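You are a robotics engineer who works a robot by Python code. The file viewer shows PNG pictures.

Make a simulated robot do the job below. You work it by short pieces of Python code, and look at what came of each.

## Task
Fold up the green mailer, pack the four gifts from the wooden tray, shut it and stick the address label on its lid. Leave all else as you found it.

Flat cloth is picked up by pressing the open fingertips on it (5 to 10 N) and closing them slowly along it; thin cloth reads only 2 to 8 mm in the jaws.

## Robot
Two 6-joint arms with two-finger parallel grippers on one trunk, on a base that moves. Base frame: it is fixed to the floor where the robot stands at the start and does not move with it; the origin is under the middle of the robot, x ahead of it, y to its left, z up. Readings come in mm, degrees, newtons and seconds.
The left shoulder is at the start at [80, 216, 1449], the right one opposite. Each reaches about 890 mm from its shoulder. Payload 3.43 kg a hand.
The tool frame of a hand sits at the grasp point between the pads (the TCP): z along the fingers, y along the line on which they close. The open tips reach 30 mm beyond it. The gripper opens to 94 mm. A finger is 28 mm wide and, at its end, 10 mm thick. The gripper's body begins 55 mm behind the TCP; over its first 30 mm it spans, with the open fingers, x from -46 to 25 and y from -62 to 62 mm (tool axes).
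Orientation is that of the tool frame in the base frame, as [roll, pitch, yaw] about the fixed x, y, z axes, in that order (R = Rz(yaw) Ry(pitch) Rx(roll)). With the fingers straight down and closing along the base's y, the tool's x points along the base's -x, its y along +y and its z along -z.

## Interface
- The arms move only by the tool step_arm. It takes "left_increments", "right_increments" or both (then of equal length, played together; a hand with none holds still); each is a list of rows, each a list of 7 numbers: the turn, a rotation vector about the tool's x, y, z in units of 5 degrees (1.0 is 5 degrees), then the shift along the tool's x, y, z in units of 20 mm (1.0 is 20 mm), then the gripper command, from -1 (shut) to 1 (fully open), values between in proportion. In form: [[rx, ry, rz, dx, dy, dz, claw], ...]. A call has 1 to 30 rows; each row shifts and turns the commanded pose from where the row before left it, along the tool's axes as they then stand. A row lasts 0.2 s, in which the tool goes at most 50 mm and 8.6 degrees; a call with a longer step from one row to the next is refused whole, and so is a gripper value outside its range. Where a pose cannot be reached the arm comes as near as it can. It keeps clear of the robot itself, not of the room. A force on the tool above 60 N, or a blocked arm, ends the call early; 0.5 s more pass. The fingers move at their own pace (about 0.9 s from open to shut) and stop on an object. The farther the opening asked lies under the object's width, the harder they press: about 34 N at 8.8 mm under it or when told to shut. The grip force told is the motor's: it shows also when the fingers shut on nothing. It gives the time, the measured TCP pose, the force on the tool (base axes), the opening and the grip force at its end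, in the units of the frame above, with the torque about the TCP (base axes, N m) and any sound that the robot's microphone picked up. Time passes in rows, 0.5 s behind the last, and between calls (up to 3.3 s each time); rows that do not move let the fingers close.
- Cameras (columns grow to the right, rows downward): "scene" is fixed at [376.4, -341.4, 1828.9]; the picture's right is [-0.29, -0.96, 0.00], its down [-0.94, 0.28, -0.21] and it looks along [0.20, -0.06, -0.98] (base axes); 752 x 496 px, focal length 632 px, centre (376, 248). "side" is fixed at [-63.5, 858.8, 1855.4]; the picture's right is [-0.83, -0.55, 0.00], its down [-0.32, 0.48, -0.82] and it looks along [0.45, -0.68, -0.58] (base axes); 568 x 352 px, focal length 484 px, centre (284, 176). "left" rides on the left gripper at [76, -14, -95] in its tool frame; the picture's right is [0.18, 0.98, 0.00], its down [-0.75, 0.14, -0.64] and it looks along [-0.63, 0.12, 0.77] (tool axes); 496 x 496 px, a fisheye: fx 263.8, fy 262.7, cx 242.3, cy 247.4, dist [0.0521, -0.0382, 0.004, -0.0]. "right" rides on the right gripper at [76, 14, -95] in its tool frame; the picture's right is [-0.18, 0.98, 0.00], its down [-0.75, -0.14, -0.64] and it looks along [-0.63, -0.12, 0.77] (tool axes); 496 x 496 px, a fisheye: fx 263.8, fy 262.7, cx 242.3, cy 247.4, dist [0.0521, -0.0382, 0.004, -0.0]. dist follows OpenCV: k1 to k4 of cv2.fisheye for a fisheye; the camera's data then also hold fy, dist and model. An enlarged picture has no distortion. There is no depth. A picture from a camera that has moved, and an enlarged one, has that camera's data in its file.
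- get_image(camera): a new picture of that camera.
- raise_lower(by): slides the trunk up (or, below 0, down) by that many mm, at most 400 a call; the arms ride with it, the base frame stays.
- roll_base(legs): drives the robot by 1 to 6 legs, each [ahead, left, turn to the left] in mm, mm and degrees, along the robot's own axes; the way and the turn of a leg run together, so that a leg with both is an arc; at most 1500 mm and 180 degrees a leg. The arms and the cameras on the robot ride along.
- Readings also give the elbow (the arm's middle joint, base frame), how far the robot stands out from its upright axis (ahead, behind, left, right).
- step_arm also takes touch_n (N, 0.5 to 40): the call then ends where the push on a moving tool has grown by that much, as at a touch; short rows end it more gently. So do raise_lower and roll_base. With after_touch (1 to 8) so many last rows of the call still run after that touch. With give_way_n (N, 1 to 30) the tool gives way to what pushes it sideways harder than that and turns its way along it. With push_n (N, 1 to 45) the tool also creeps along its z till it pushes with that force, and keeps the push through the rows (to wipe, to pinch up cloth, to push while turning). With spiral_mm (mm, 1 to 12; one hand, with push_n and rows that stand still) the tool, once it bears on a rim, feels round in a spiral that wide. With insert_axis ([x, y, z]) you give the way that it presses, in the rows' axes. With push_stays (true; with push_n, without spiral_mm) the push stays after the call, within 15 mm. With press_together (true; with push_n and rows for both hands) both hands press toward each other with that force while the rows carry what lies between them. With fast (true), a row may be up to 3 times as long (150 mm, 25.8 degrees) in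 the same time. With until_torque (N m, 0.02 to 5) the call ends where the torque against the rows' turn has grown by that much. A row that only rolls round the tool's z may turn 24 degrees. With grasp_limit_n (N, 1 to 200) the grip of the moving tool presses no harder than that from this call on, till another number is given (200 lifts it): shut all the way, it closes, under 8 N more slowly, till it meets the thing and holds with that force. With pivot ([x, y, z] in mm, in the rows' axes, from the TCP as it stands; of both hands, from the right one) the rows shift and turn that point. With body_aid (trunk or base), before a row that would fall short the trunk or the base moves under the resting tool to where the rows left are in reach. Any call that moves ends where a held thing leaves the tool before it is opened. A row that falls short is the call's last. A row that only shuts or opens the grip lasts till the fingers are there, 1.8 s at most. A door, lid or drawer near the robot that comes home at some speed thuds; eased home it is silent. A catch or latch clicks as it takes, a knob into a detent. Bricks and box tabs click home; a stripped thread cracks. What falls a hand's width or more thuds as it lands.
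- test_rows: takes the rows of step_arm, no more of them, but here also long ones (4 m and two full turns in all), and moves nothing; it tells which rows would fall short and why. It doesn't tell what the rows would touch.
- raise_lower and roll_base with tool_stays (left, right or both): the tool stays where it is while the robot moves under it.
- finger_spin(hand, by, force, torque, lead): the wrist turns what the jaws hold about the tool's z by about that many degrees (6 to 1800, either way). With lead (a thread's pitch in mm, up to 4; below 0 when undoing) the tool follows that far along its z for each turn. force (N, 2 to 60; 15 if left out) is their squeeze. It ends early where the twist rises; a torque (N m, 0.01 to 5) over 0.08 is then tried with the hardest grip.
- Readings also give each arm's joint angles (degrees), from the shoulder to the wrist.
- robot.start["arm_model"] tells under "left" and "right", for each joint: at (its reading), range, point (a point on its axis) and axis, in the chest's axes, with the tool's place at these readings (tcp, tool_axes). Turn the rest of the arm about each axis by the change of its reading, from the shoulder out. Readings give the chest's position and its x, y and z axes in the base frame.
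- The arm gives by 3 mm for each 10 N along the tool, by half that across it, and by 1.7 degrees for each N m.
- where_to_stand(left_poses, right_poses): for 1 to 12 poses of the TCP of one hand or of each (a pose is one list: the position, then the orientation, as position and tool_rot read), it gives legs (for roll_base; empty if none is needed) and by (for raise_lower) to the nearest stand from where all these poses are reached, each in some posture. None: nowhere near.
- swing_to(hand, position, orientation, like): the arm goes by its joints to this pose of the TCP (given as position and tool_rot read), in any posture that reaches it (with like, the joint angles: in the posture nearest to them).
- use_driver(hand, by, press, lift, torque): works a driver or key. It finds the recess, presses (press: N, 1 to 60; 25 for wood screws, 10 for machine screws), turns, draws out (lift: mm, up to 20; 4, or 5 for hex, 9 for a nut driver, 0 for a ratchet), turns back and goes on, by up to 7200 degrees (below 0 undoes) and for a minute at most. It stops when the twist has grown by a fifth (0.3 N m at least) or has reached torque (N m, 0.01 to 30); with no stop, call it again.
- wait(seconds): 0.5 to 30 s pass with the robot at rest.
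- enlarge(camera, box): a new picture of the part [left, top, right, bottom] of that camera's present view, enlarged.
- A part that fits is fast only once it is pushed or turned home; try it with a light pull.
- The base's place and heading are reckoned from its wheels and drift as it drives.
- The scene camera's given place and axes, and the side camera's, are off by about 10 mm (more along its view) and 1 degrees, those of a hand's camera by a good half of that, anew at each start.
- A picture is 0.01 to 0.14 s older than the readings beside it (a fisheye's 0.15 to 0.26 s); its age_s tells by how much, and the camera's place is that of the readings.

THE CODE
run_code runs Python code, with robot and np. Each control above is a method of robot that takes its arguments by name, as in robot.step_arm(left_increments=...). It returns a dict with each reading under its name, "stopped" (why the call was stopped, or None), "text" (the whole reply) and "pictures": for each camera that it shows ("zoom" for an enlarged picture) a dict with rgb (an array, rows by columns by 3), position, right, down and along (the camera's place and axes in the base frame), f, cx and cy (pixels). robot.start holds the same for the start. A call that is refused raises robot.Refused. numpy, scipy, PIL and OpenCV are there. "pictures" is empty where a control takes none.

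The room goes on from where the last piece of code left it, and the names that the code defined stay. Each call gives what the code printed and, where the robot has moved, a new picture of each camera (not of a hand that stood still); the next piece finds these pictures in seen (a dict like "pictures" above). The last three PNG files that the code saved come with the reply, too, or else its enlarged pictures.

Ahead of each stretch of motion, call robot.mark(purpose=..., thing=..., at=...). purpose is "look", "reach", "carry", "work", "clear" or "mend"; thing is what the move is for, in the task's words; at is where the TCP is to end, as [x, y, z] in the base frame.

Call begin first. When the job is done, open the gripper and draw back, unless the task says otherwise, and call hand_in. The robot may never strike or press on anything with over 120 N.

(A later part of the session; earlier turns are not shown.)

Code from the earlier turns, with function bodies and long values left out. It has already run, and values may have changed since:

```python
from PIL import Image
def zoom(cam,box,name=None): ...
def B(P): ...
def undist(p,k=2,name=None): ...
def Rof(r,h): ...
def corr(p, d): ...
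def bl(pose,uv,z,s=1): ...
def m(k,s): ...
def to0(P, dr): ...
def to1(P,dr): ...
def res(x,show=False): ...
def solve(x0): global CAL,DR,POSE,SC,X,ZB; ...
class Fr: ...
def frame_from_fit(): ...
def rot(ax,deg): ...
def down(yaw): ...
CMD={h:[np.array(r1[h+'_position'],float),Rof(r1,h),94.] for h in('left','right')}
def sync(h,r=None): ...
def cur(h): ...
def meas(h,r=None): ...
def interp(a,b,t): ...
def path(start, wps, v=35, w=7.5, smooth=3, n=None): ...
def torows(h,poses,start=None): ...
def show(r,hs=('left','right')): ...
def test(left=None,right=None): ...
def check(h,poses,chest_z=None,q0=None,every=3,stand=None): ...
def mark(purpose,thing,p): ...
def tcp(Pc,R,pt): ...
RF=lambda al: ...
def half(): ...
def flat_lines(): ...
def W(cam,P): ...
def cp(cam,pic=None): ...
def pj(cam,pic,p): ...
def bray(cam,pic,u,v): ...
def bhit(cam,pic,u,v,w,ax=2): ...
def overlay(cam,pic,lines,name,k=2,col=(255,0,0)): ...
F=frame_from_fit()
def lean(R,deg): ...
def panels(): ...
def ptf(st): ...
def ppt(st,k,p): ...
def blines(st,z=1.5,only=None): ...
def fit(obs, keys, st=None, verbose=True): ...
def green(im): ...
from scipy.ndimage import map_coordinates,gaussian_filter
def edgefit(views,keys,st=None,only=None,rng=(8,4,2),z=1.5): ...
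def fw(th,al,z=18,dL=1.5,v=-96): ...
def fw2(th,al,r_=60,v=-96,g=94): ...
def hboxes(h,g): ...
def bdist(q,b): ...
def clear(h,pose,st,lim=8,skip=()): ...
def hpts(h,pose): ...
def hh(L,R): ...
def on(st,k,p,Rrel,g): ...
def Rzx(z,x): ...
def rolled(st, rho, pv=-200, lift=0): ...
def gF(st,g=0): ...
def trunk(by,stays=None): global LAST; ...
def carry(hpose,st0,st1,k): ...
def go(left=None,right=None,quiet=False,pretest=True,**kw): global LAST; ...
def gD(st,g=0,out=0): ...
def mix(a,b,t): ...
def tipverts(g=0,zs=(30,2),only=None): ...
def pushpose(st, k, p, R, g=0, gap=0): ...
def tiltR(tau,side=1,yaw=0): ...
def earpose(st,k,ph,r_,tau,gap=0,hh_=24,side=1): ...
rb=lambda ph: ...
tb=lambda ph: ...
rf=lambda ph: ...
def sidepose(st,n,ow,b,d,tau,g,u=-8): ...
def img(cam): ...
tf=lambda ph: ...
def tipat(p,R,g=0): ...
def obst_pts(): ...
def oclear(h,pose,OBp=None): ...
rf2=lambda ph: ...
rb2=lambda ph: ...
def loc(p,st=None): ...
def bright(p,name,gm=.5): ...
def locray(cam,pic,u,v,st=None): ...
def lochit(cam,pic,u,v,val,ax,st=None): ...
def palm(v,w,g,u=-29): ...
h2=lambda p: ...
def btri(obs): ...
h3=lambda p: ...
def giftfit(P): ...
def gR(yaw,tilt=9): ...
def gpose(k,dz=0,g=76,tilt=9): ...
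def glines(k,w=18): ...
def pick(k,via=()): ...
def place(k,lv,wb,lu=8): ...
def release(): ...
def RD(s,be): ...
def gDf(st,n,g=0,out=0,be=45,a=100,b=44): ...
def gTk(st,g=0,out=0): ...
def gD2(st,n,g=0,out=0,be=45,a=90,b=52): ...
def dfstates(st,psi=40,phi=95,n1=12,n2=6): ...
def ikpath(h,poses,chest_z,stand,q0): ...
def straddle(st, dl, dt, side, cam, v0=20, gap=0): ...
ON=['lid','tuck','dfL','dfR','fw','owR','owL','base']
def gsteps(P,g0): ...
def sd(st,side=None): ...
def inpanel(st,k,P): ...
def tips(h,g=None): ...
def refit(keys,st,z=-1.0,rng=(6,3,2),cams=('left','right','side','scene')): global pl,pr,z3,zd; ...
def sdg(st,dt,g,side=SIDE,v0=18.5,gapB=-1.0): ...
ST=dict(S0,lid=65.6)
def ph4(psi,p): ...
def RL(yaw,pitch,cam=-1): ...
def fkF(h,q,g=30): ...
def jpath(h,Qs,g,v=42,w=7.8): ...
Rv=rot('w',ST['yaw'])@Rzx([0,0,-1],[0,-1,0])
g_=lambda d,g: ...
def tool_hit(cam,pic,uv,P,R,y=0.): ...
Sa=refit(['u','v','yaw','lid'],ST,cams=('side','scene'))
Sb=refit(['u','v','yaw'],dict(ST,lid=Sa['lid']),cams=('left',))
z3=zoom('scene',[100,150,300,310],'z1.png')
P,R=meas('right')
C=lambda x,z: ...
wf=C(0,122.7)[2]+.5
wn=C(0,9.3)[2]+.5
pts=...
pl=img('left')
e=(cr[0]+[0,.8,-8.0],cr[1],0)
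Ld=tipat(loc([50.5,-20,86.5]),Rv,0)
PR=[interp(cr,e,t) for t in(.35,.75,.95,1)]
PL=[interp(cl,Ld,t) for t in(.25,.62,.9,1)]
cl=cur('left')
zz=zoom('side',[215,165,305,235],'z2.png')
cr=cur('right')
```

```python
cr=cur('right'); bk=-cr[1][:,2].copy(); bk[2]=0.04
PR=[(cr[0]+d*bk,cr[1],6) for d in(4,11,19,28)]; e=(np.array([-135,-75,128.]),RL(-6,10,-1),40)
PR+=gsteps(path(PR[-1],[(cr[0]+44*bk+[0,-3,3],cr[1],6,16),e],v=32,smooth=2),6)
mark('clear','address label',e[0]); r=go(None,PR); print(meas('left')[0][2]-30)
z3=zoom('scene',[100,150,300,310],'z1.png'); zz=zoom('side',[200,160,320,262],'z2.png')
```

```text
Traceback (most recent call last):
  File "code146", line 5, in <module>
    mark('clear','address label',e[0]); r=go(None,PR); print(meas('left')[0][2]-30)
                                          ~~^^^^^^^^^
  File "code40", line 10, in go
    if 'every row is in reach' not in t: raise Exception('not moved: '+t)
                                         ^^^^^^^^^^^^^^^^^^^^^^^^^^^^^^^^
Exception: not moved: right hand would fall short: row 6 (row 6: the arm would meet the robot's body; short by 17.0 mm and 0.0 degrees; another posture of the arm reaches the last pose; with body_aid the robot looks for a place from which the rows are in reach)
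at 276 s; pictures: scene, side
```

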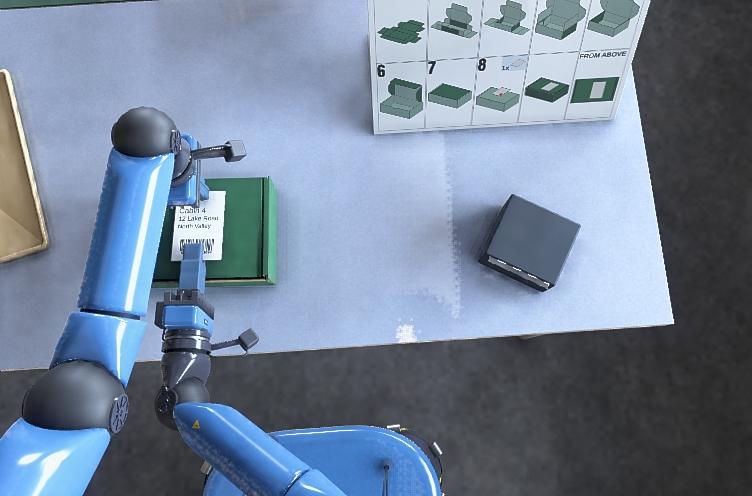

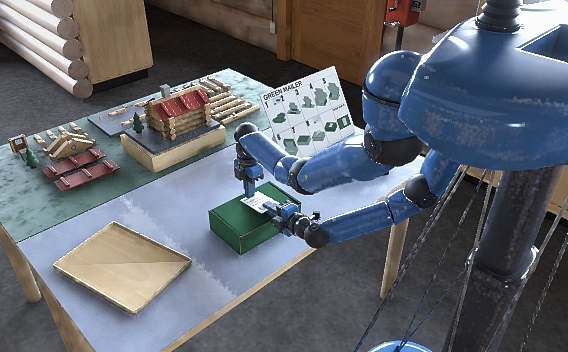

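```python
PR=[(cr[0]+d*bk,cr[1],6) for d in(4,11,19,27)]; e=(np.array([-110,-110,135.]),RL(0,12,-1),40)
PR+=gsteps(path(PR[-1],[(cr[0]+32*bk+[0,-8,8],cr[1],6,12),e],v=32,smooth=2),6)
print([(i,clear('right',p,ST,lim=3)) for i,p in enumerate(PR) if clear('right',p,ST,lim=3)])
mark('clear','address label',e[0]); r=go(None,PR); print(meas('left')[0][2]-30)
z3=zoom('scene',[100,150,300,310],'z1.png'); zz=zoom('side',[200,160,320,262],'z2.png')
```

```text
[(0, ['fw/F+ 2']), (1, ['fw/F+ 1']), (2, ['fw/F+ 1'])]
left P [ 81.2  59.  110. ] err [ 0.8 -0.2 -6.5] ang 0.2 F [-0.9  0.4  2.9] T [-3.  2. -1.] open 0.0 24.2 q [-11  41  49   0 -90  99]
right P [-109.3 -107.   136. ] err [0.7 3.  1. ] ang 0.3 F [ 0.3 -0.5 -0.2] T [ 2. -2.  0.] open 39.9 0.1 q [-40 -18 103 -77 -40  -7]
  t 279.9 chest z 1398.2 stopped: None ["right joints allow a turn about the tool's z of: [180.0, -160.0]"]
79.99999999999999
at 280 s; pictures: scene, right, side, z1.png, z2.png
```

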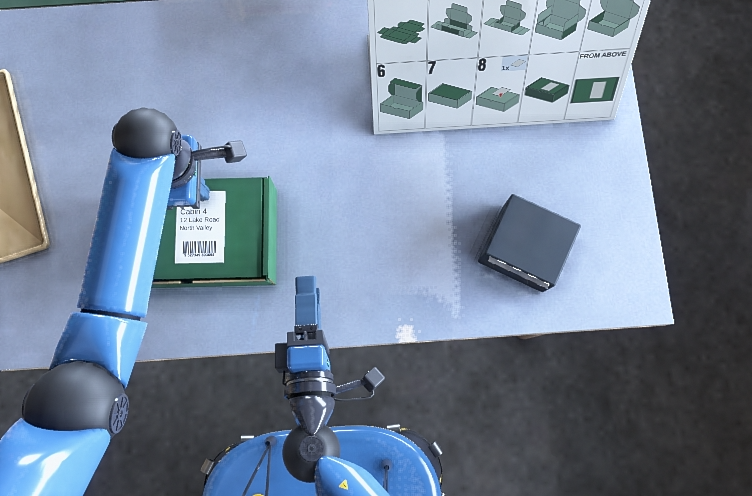

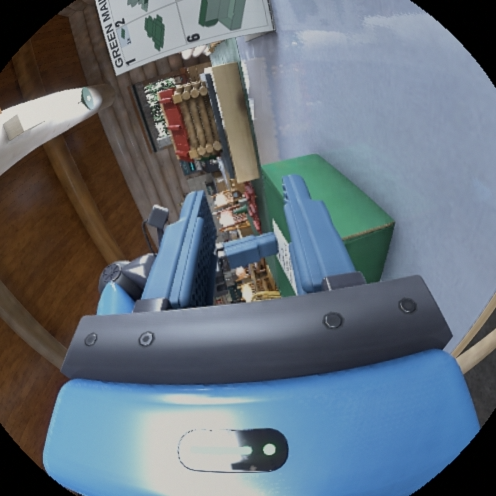

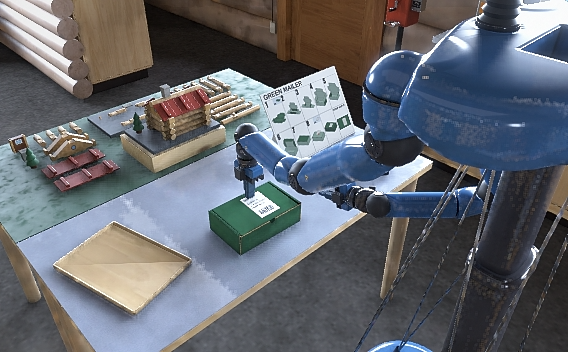

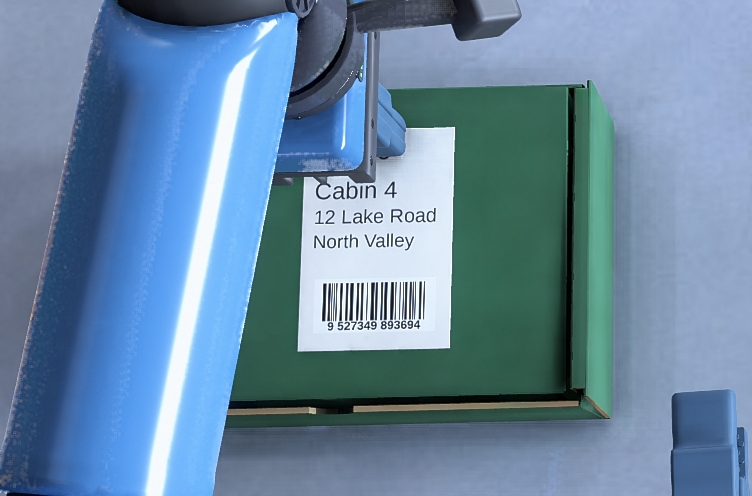

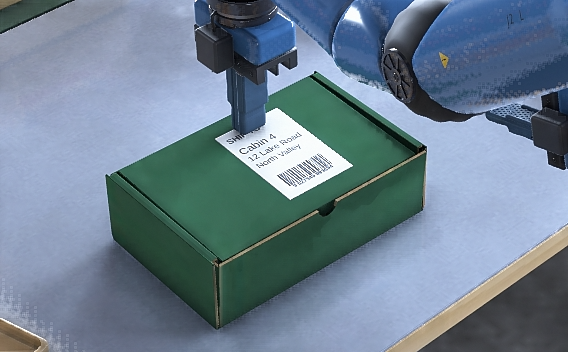

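```python
def labpos(pic,pp,S): return [inpanel(S,'base',bhit('scene',pic,*p,w)).round(1) for p,w in pp]
print(labpos(z3,[((455,127),80.2),((450,348),77.4),((298,351),77.4)],Sa))
sync('left'); CMD['left'][0]=CMD['left'][0]-[0,0,0.9]
Rs=rot('w',ST['yaw'])@rot('v',-1.4)@Rzx([0,0,-1],[0,-1,0]); print(Rs[:,2])
cl=cur('left'); c0=tipat(loc([0.3,-20,80.5]),Rs,0)
PL=[(cl[0]+[-1,0,6],cl[1],0),(cl[0]+[-14,0,9],Rs,0),(c0[0]+[12,0,8],Rs,0),(c0[0]+[1,0,4],Rs,0),c0]
mark('work','address label',c0[0]-[0,0,2]); r=go(PL,None); sync('left')
cl=cur('left'); r=go([cl]*5,None,push_n=12); print(meas('left')[0][2]-30); print(r['text'][-400:])
```

```text
[array([ 56.8, -58. ,  78.7]), array([-57.4, -57.7,  75.9]), array([-56.9,  18.1,  75.9])]
[ 0. -0. -1.]
left P [ 29.8  63.9 108.8] err [ 0.3  2.5 -1.7] ang 0.3 F [ 0.8  0.7 -0.5] T [-1.  3.  3.] open 0.0 23.9 q [-12  29  70   0 -98  99]
right P [-108.9 -107.   135.8] err [1.1 3.  0.8] ang 0.3 F [-0.2 -0.   0. ] T [ 1. -3.  3.] open 39.9 0.1 q [-40 -18 103 -77 -40  -7]
  t 281.4 chest z 1398.2 stopped: None ["left joints allow a turn about the tool's z of: [270.0, -70.0]"]
left P [ 28.2  61.7 107.2] err [-1.6 -2.2 -1.6] ang 0.0 F [-1.7  1.  11.6] T [ 6.  2. -2.] open 0.0 24.2 q [-12  30  69   0 -98  99]
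right P [-109.3 -106.5  136.2] err [0.7 3.5 1.2] ang 0.2 F [0.2 0.2 0.1] T [-4. -5. -2.] open 39.9 0.0 q [-40 -18 103 -77 -40  -7]
  t 282.5 chest z 1398.9 stopped: None ["left joints allow a turn about the tool's z of: [270.0, -70.0]"]
77.20000000000003
40.0, -17.8, 0.0, 102.9, -77.0, -40.5, -6.9]
right_elbow: [41.6, -373.0, 1041.5]
left joints allow a turn about the tool's z of: [270.0, -70.0]
trunk travel left (down, up): [-730.0, 110.0]
robot x, y, heading: [72.1, -108.5, -12.7]
stands out: [649.0, 408.0, 351.0, 370.0]
chest position: [72.6, -110.7, 1398.9]
chest axes: [[0.976, -0.2176, 0.0015], [0.2176, 0.976, 0.0001], [-0.0014, 0.0002, 1.0]]
at 283 s; pictures: scene, left, side
```

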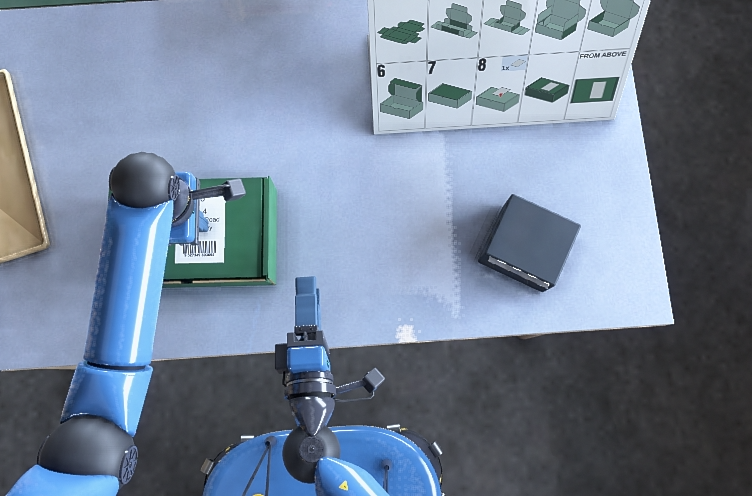

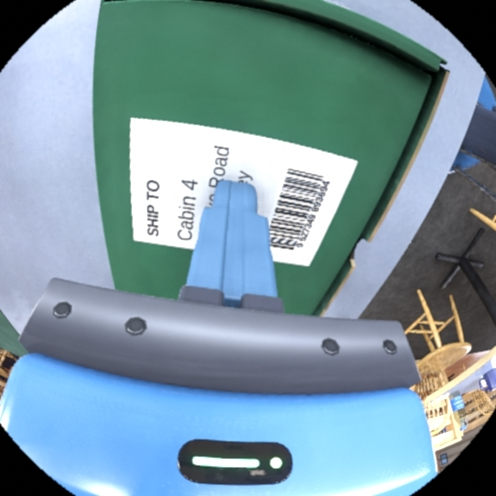

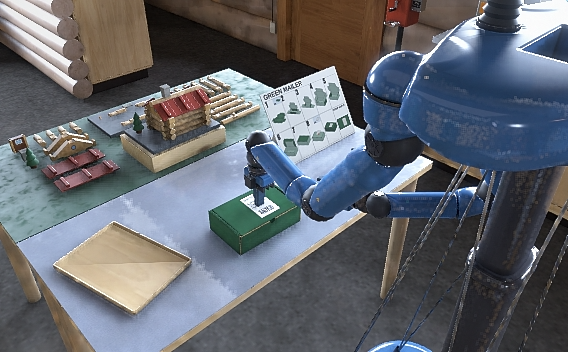

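```python
cl=cur('left'); r=go([(cl[0],cl[1],g) for g in(16,34,52,70,86,86,86)],None,push_n=12); print(meas('left')[0][2]-30)
z3=zoom('scene',[100,150,300,310],'z1.png')
```

```text
left P [ 31.9  62.9 107.2] err [ 2.1 -1.  -1.6] ang 0.8 F [ 1.9  0.5 11.8] T [ -6. -14.   0.] open 86.0 0.0 q [-12  29  70   0 -97  99]
right P [-108.7 -106.9  136. ] err [1.3 3.1 1. ] ang 0.2 F [ 0.5  0.3 -0.7] T [ 2. -1.  3.] open 39.9 0.0 q [-40 -18 103 -77 -40  -7]
  t 285.3 chest z 1398.2 stopped: None ["left joints allow a turn about the tool's z of: [270.0, -70.0]"]
77.20000000000003
at 285 s; pictures: scene, left, side, z1.png
```

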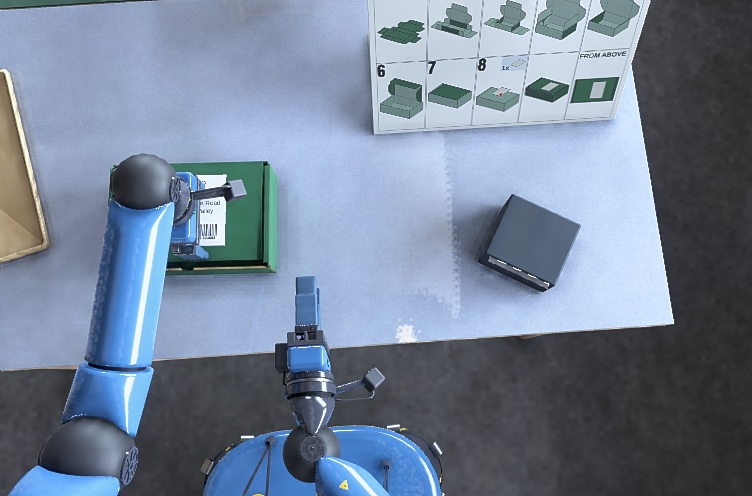

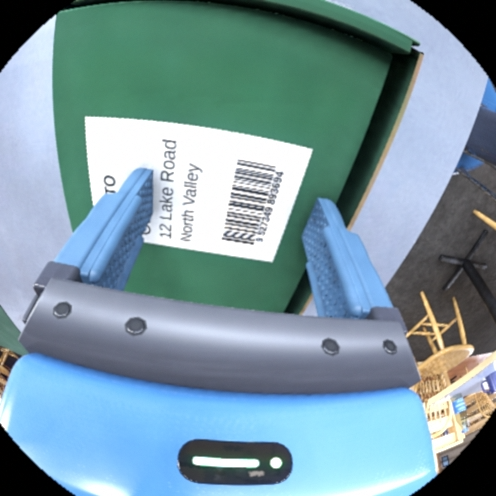

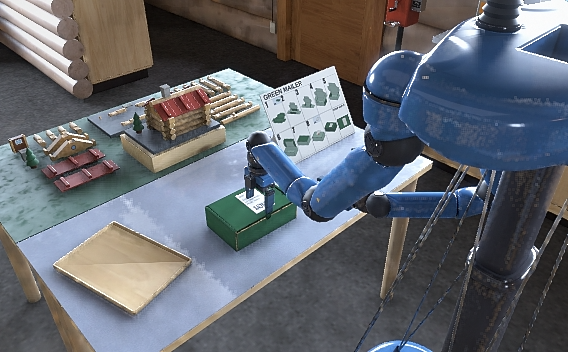

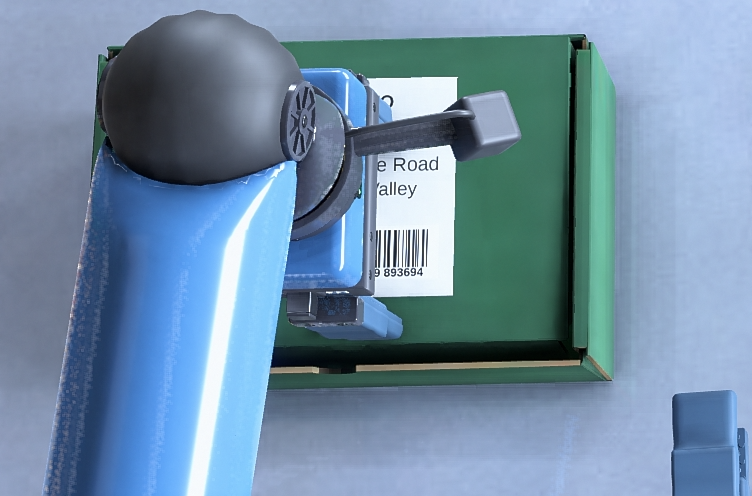

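```python
pl=img('left'); pr=img('right'); z3=zoom('scene',[90,140,300,300]); zd=zoom('side',[190,160,320,262],'z2.png')
Sn=edgefit([('scene',z3),('side',zd)],['u','v','yaw','bw','lid','fw'],dict(Sa,u=53,bw=87,lid=94.5),only=ON+['bw'],z=-1,rng=(6,3,2))
overlay('scene',z3,blines(Sn,z=-1.5,only=['lid','fw','spR','owR']),'z1.png',k=2)
```

```text
{'u': 52.99, 'v': 80.86, 'yaw': -2.47, 'bw': 87.33, 'lid': 101.7, 'fw': 85.54} n 372 med 0.28
at 285 s; pictures: z2.png, z1.png
```

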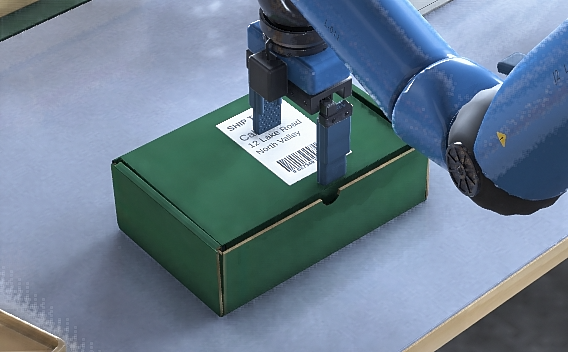

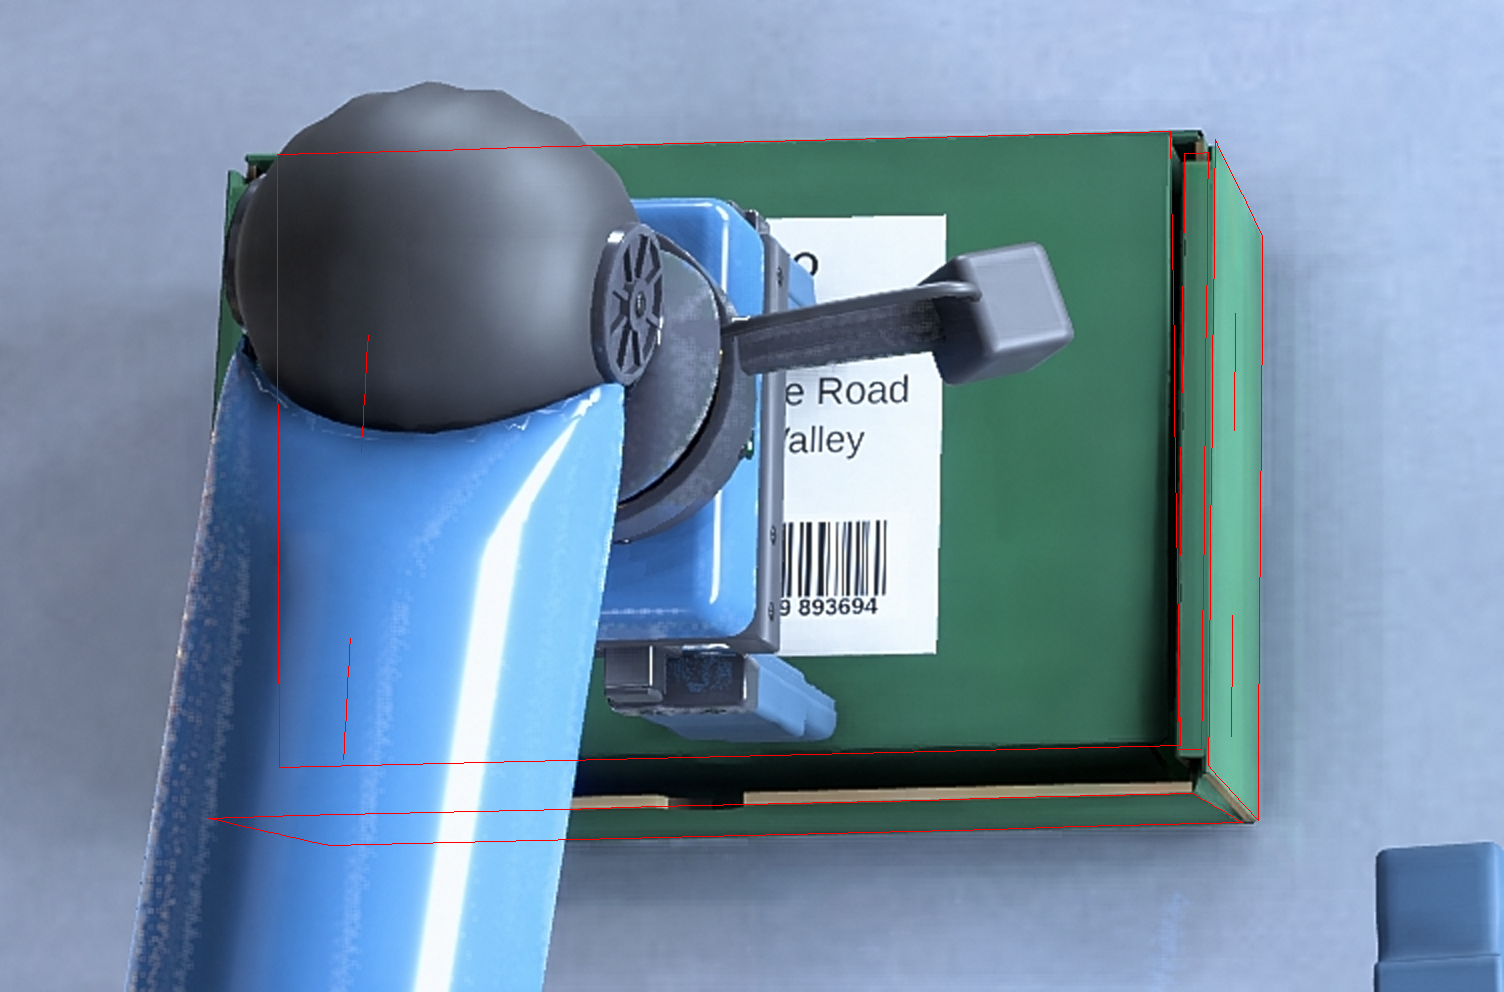

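```python
cl=cur('left'); fwd=rot('w',ST['yaw'])@[-1,0,0]
mark('mend','mailer lid',cl[0]+11*fwd)
r=go([(cl[0]+d*fwd,cl[1],86) for d in(2,5,8,10,11)],None,push_n=11); print(meas('left')[0][2]-30)
pl=img('left'); z3=zoom('scene',[90,140,300,300],'z1.png'); zd=zoom('side',[190,160,320,262],'z2.png')
Sn=edgefit([('scene',z3),('side',zd)],['u','v','yaw','bw','fw'],dict(Sn,u=50,bw=91,lid=91),only=ON+['bw'],z=-1,rng=(6,3,2))
```

```text
left P [ 22.1  62.4 107.1] err [ 3.2 -2.  -1.7] ang 0.9 F [ 5.1 -0.2 10.8] T [-0. -8.  0.] open 86.0 0.1 q [-12  27  73   0 -98 100]
right P [-108.2 -107.8  134.9] err [ 1.8  2.2 -0.1] ang 0.3 F [-0.1  0.1  0.6] T [2. 1. 3.] open 39.9 0.1 q [-40 -18 103 -77 -40  -7]
  t 286.6 chest z 1398.1 stopped: None ["left joints allow a turn about the tool's z of: [270.0, -70.0]"]
77.10000000000001
{'u': 51.82, 'v': 81.06, 'yaw': -2.43, 'bw': 91.96, 'fw': 85.13} n 397 med 0.47
at 287 s; pictures: scene, left, side, z1.png, z2.png
```

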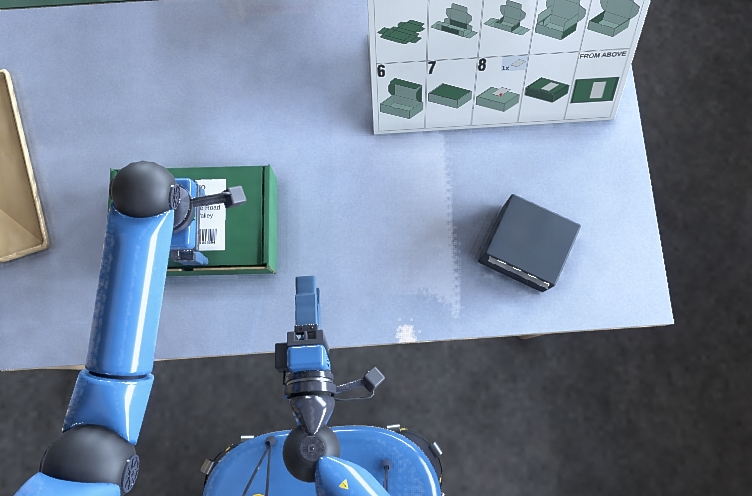

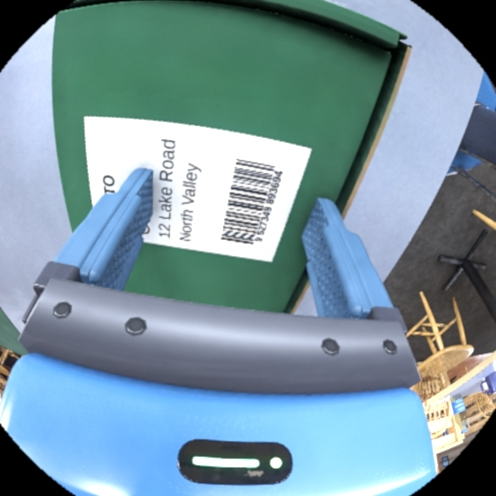

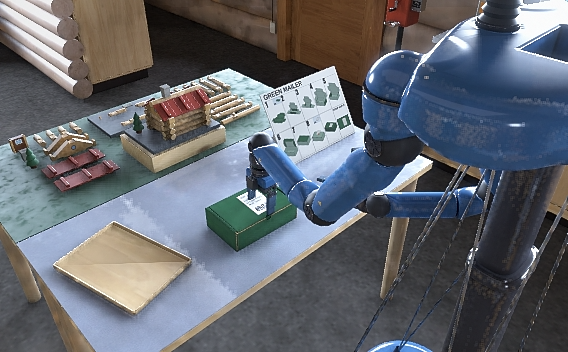

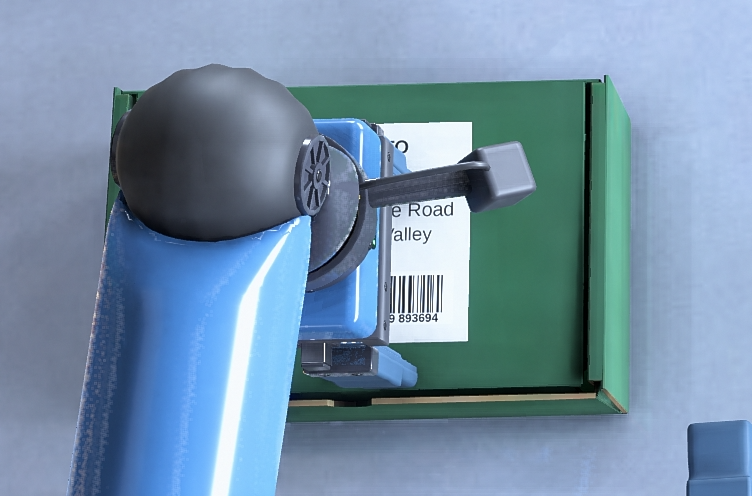

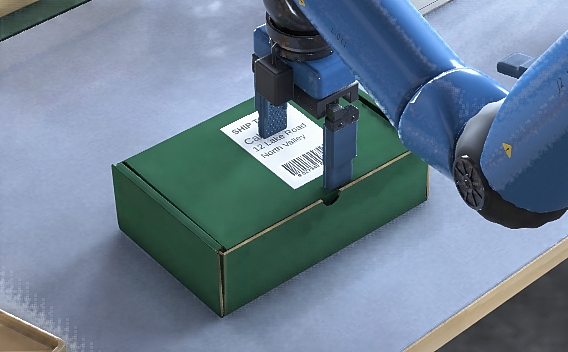

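```python
c3=[bhit('left',pl,*uv,w) for uv,w in(((84.5,116),80.0),((311,148),75.6),((274,262),75.6))]; lc=(c3[0]+c3[2])/2; print(np.round(c3,1),lc)
sync('left'); CMD['left'][0]=CMD['left'][0]+F.M@np.array([-1.5,0,-3.2])
Rs=rot('w',-2.45)@rot('v',-2.3)@Rzx([0,0,-1],[0,-1,0]); lv=rot('w',-2.45)[:,1]
def dab(s,first):
    cl=cur('left'); p=lc+s*21*lv; p[2]=79.5; c0=tipat(p,Rs,86); up=np.array([cl[0][0],cl[0][1],c0[0][2]+6])
    PL=[(up*[1,1,0]+[0,0,c0[0][2]+3],cl[1],86),(up*.7+(c0[0]+[0,0,8])*.3,Rs,86),(up*.15+(c0[0]+[0,0,6])*.85,Rs,86),c0]
    mark('work','address label',c0[0]-[0,0,2]); r=go(PL,None,quiet=True); z0=cur('left')[0][2]-meas('left')[0][2]; sync('left')
    cl=cur('left'); r=go([cl]*5,None,push_n=12); 
    sync('left'); CMD['left'][0]=CMD['left'][0]-[0,0,3.3]
    return r
r=dab(-1,True)
z3=zoom('scene',[90,140,300,300],'z1.png')
```

```text
[[102.3  20.1  80. ]
 [-10.9  25.5  75.6]
 [ -9.5 102.6  75.6]] [46.4 61.3 77.8]
left P [ 44.   41.3 107.9] err [-0.1  0.1 -0.4] ang 0.3 F [-3.3  1.8 12. ] T [3. 4. 2.] open 86.4 0.1 q [-14  33  64   0 -95 101]
right P [-109.5 -109.8  136.1] err [0.5 0.2 1.1] ang 0.2 F [-0.9 -0.1 -0.2] T [-2. -1. -4.] open 39.9 0.1 q [-40 -18 103 -77 -40  -7]
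  t 288.9 chest z 1397.9 stopped: None ["left joints allow a turn about the tool's z of: [270.0, -70.0]"]
at 289 s; pictures: scene, left, side, z1.png
```

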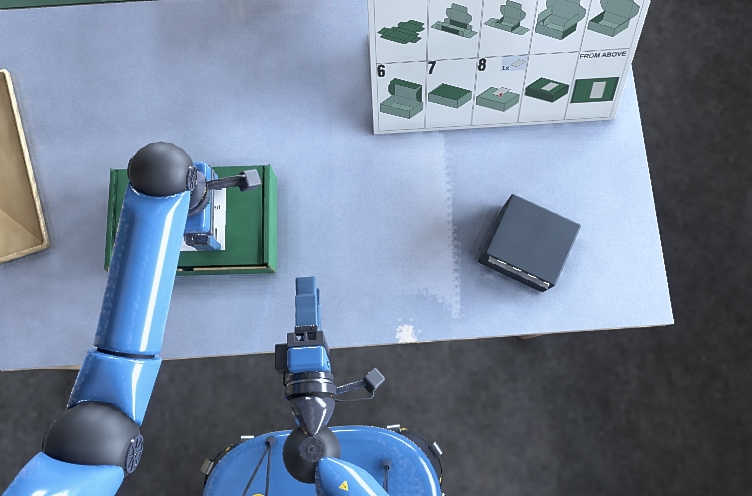

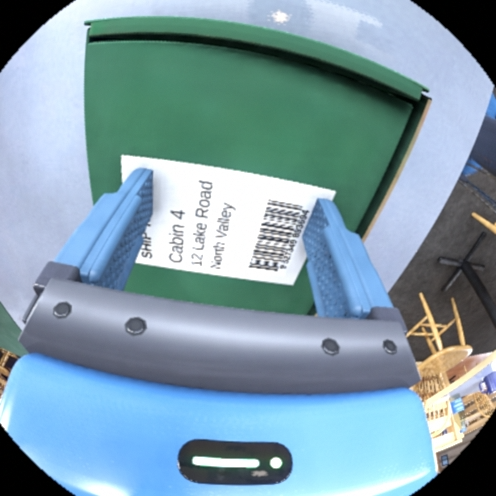

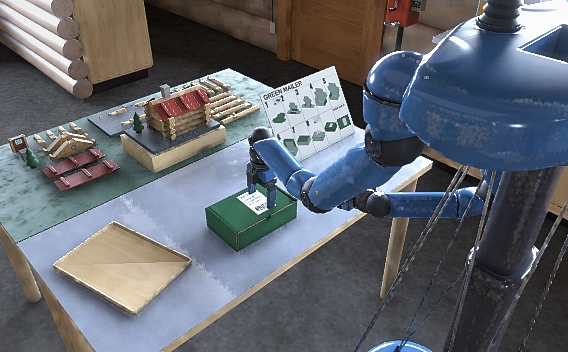

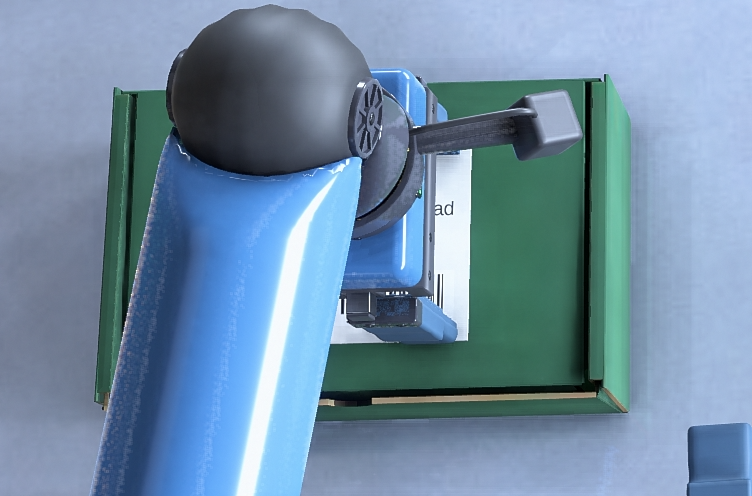

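```python
r=dab(1,False)
cl=cur('left'); e=(np.array([-60,265,185.]),rot('v',-12)@Rs,86)
PL=path(cl,[(cl[0]+[0,0,24],cl[1],86,14),(np.array([10,160,172.]),rot('v',-5)@Rs,86),e],v=36,smooth=3)
print([(i,clear('left',p,dict(ST,u=50),lim=8)) for i,p in enumerate(PL) if i>1 and clear('left',p,dict(ST,u=50),lim=8)])
mark('clear','mailer',e[0]); r=go(PL,None)
z3=zoom('scene',[95,145,295,295],'z1.png'); zd=zoom('side',[195,165,310,260],'z2.png')
```

```text
left P [ 45.7  81.8 107.7] err [ 0.1  0.1 -0.2] ang 0.1 F [-1.  -1.6 11.7] T [-8. 21.  6.] open 86.5 0.0 q [-10  31  66   0 -96  97]
right P [-109.9 -108.3  135.3] err [0.1 1.7 0.3] ang 0.2 F [-0.2  0.4  0.6] T [ 5.  2. -1.] open 39.9 0.0 q [-40 -18 103 -77 -40  -7]
  t 291.3 chest z 1399.2 stopped: None ["left joints allow a turn about the tool's z of: [270.0, -70.0]"]
[]
left P [-61.3 266.2 179.6] err [-1.3  1.2 -5.4] ang 0.2 F [-0.1 -0.   0.2] T [0. 4. 0.] open 86.5 0.0 q [  14   10  111    4 -107   75]
right P [-107.7 -108.2  135.9] err [2.3 1.8 0.9] ang 0.3 F [-0.2  0.4 -0.4] T [-4. -1.  0.] open 39.9 0.1 q [-40 -18 103 -77 -40  -7]
  t 293.8 chest z 1398.5 stopped: None ["left joints allow a turn about the tool's z of: [240.0, -90.0]"]
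at 294 s; pictures: scene, left, side, z1.png, z2.png
```

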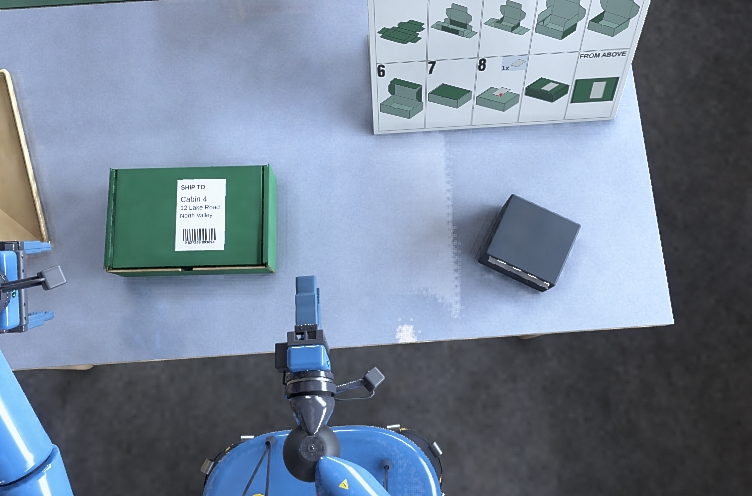

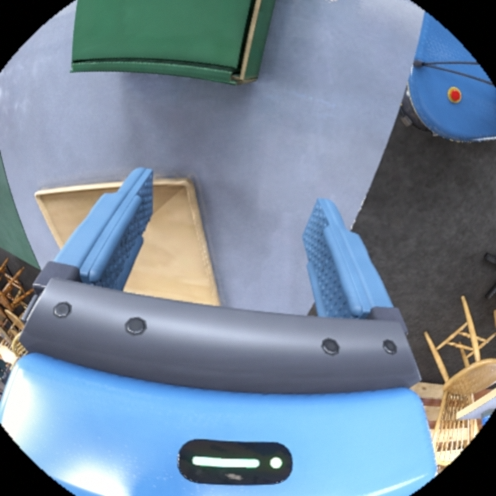

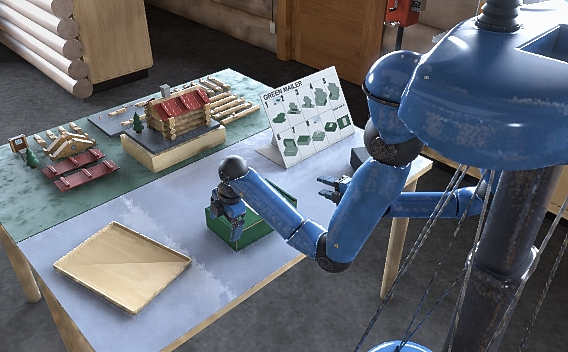

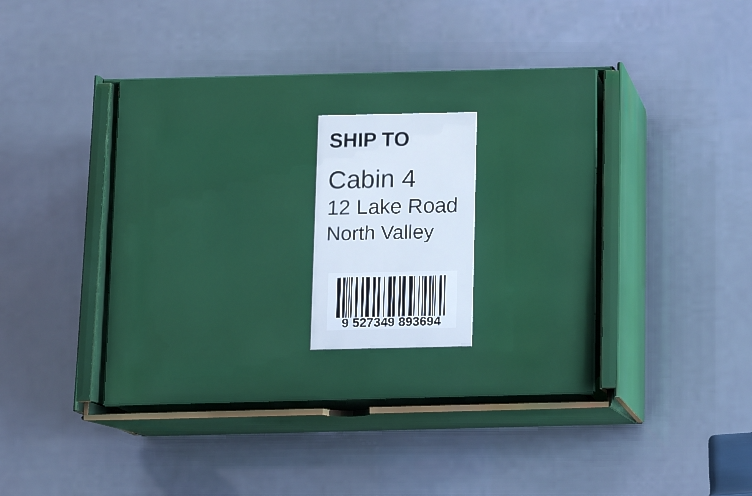

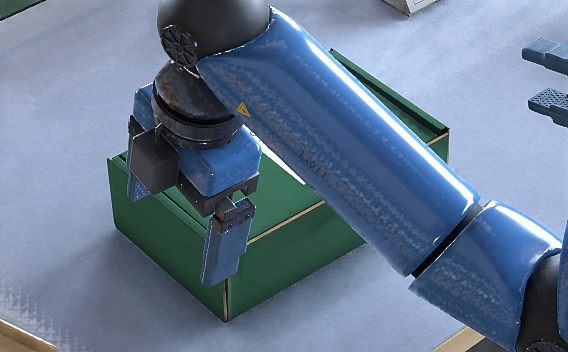

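```python
a=z3['rgb'].astype(float); r=robot.wait(seconds=6); LAST=r; show(r)
z3=zoom('scene',[95,145,295,295]); zd=zoom('side',[195,165,310,260]); pl=img('left'); pr=img('right')
print('change over the wait',np.abs(gaussian_filter((z3['rgb']-a).mean(2),2))[60:440,70:650].max().round(1))
Sf=edgefit([('scene',z3),('side',zd)],['u','v','yaw','bw','fw'],dict(Sn,bw=92,lid=90),only=ON+['bw'],z=-1,rng=(4,2))
print([inpanel(Sf,'base',bhit('scene',z3,*p,w)).round(1) for p,w in(((318,115),80),((476,112),80),((472,346),76),((310,350),76))])
zl=zoom('left',[60,0,290,110],'z1.png'); zr=zoom('right',[240,120,420,300],'z2.png')
s0=robot.start['pictures']['scene']['rgb']; s1=img('scene')['rgb']; d0=robot.start['pictures']['side']['rgb']; d1=img('side')['rgb']
W_=np.zeros((496+352,752*2,3),'uint8'); W_[:496,:752]=s0; W_[:496,752:]=s1; W_[496:,:568]=d0; W_[496:,752:752+568]=d1; Image.fromarray(W_).save('z3.png')
```

```text
left P [-61.5 265.9 179.1] err [-1.5  0.9 -5.9] ang 0.3 F [-0.2 -0.4  0.7] T [-4.  1. -2.] open 86.5 0.1 q [  14   10  111    4 -107   75]
right P [-107.7 -108.2  135.8] err [2.3 1.8 0.8] ang 0.3 F [-0.1 -0.6  0. ] T [-2. -0.  4.] open 39.9 0.1 q [-40 -18 103 -77 -40  -7]
  t 299.8 chest z 1398.5 stopped: None []
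change over the wait 1.8
{'u': 52.51, 'v': 82.09, 'yaw': -2.45, 'bw': 92.24, 'fw': 85.22} n 297 med 0.34
[array([57.5, 18.4, 78.5]), array([ 56.9, -57.5,  78.5]), array([-57. , -57.5,  74.5]), array([-57. ,  18.7,  74.5])]
at 300 s; pictures: scene, side, z1.png, z2.png, z3.png
```

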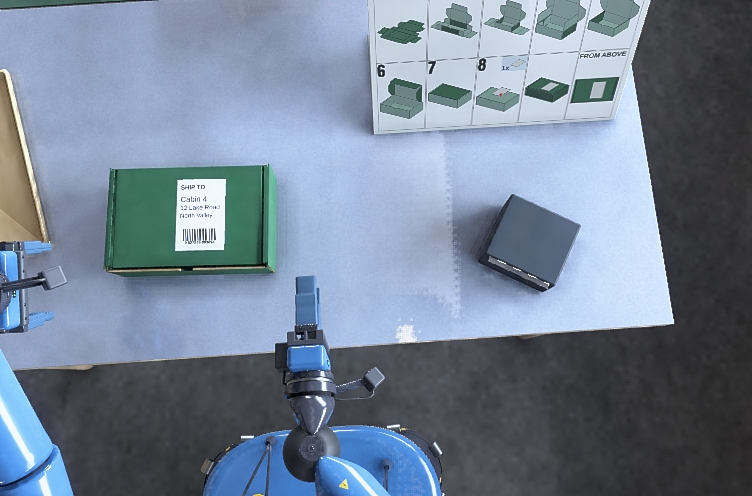

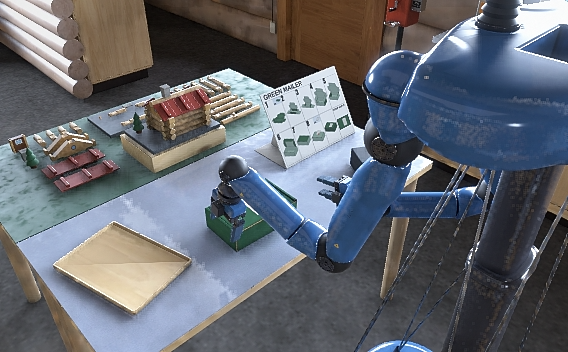

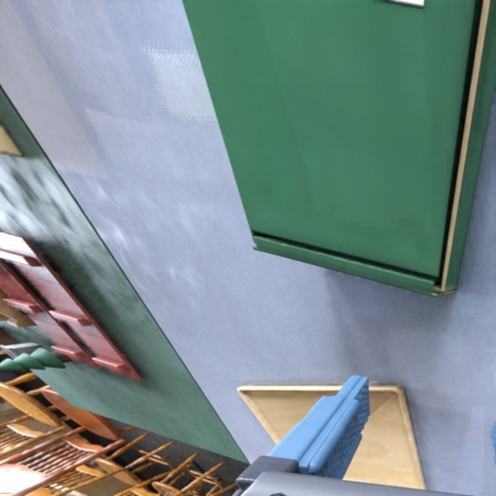

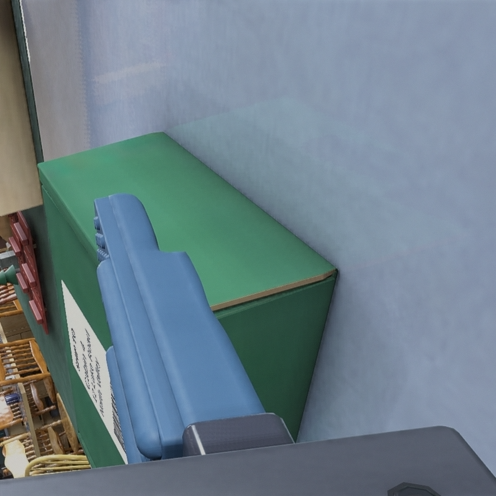

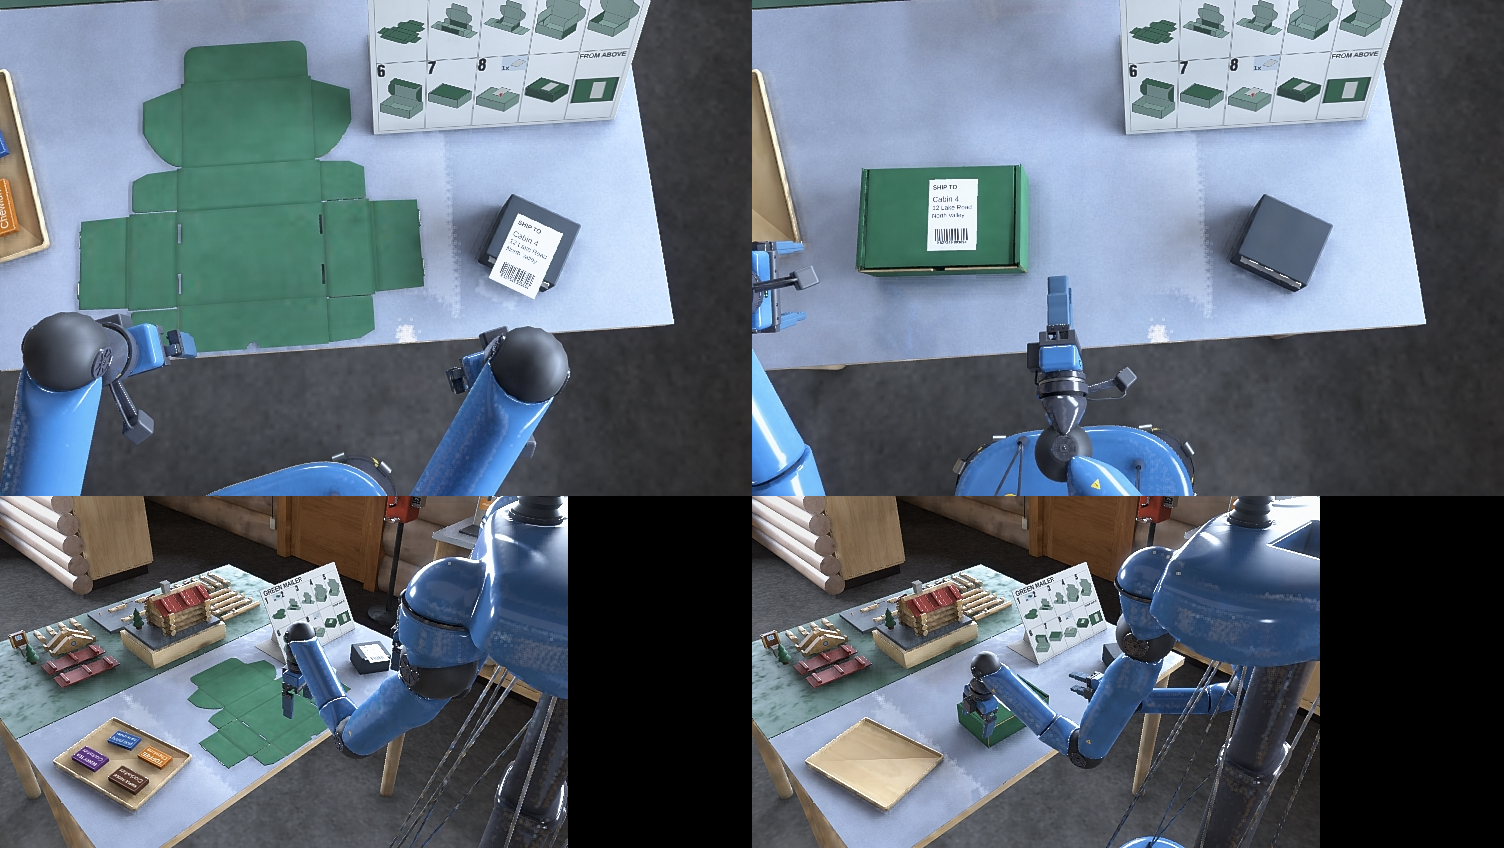

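Request:
hand_in()

```text
Handed in.
```

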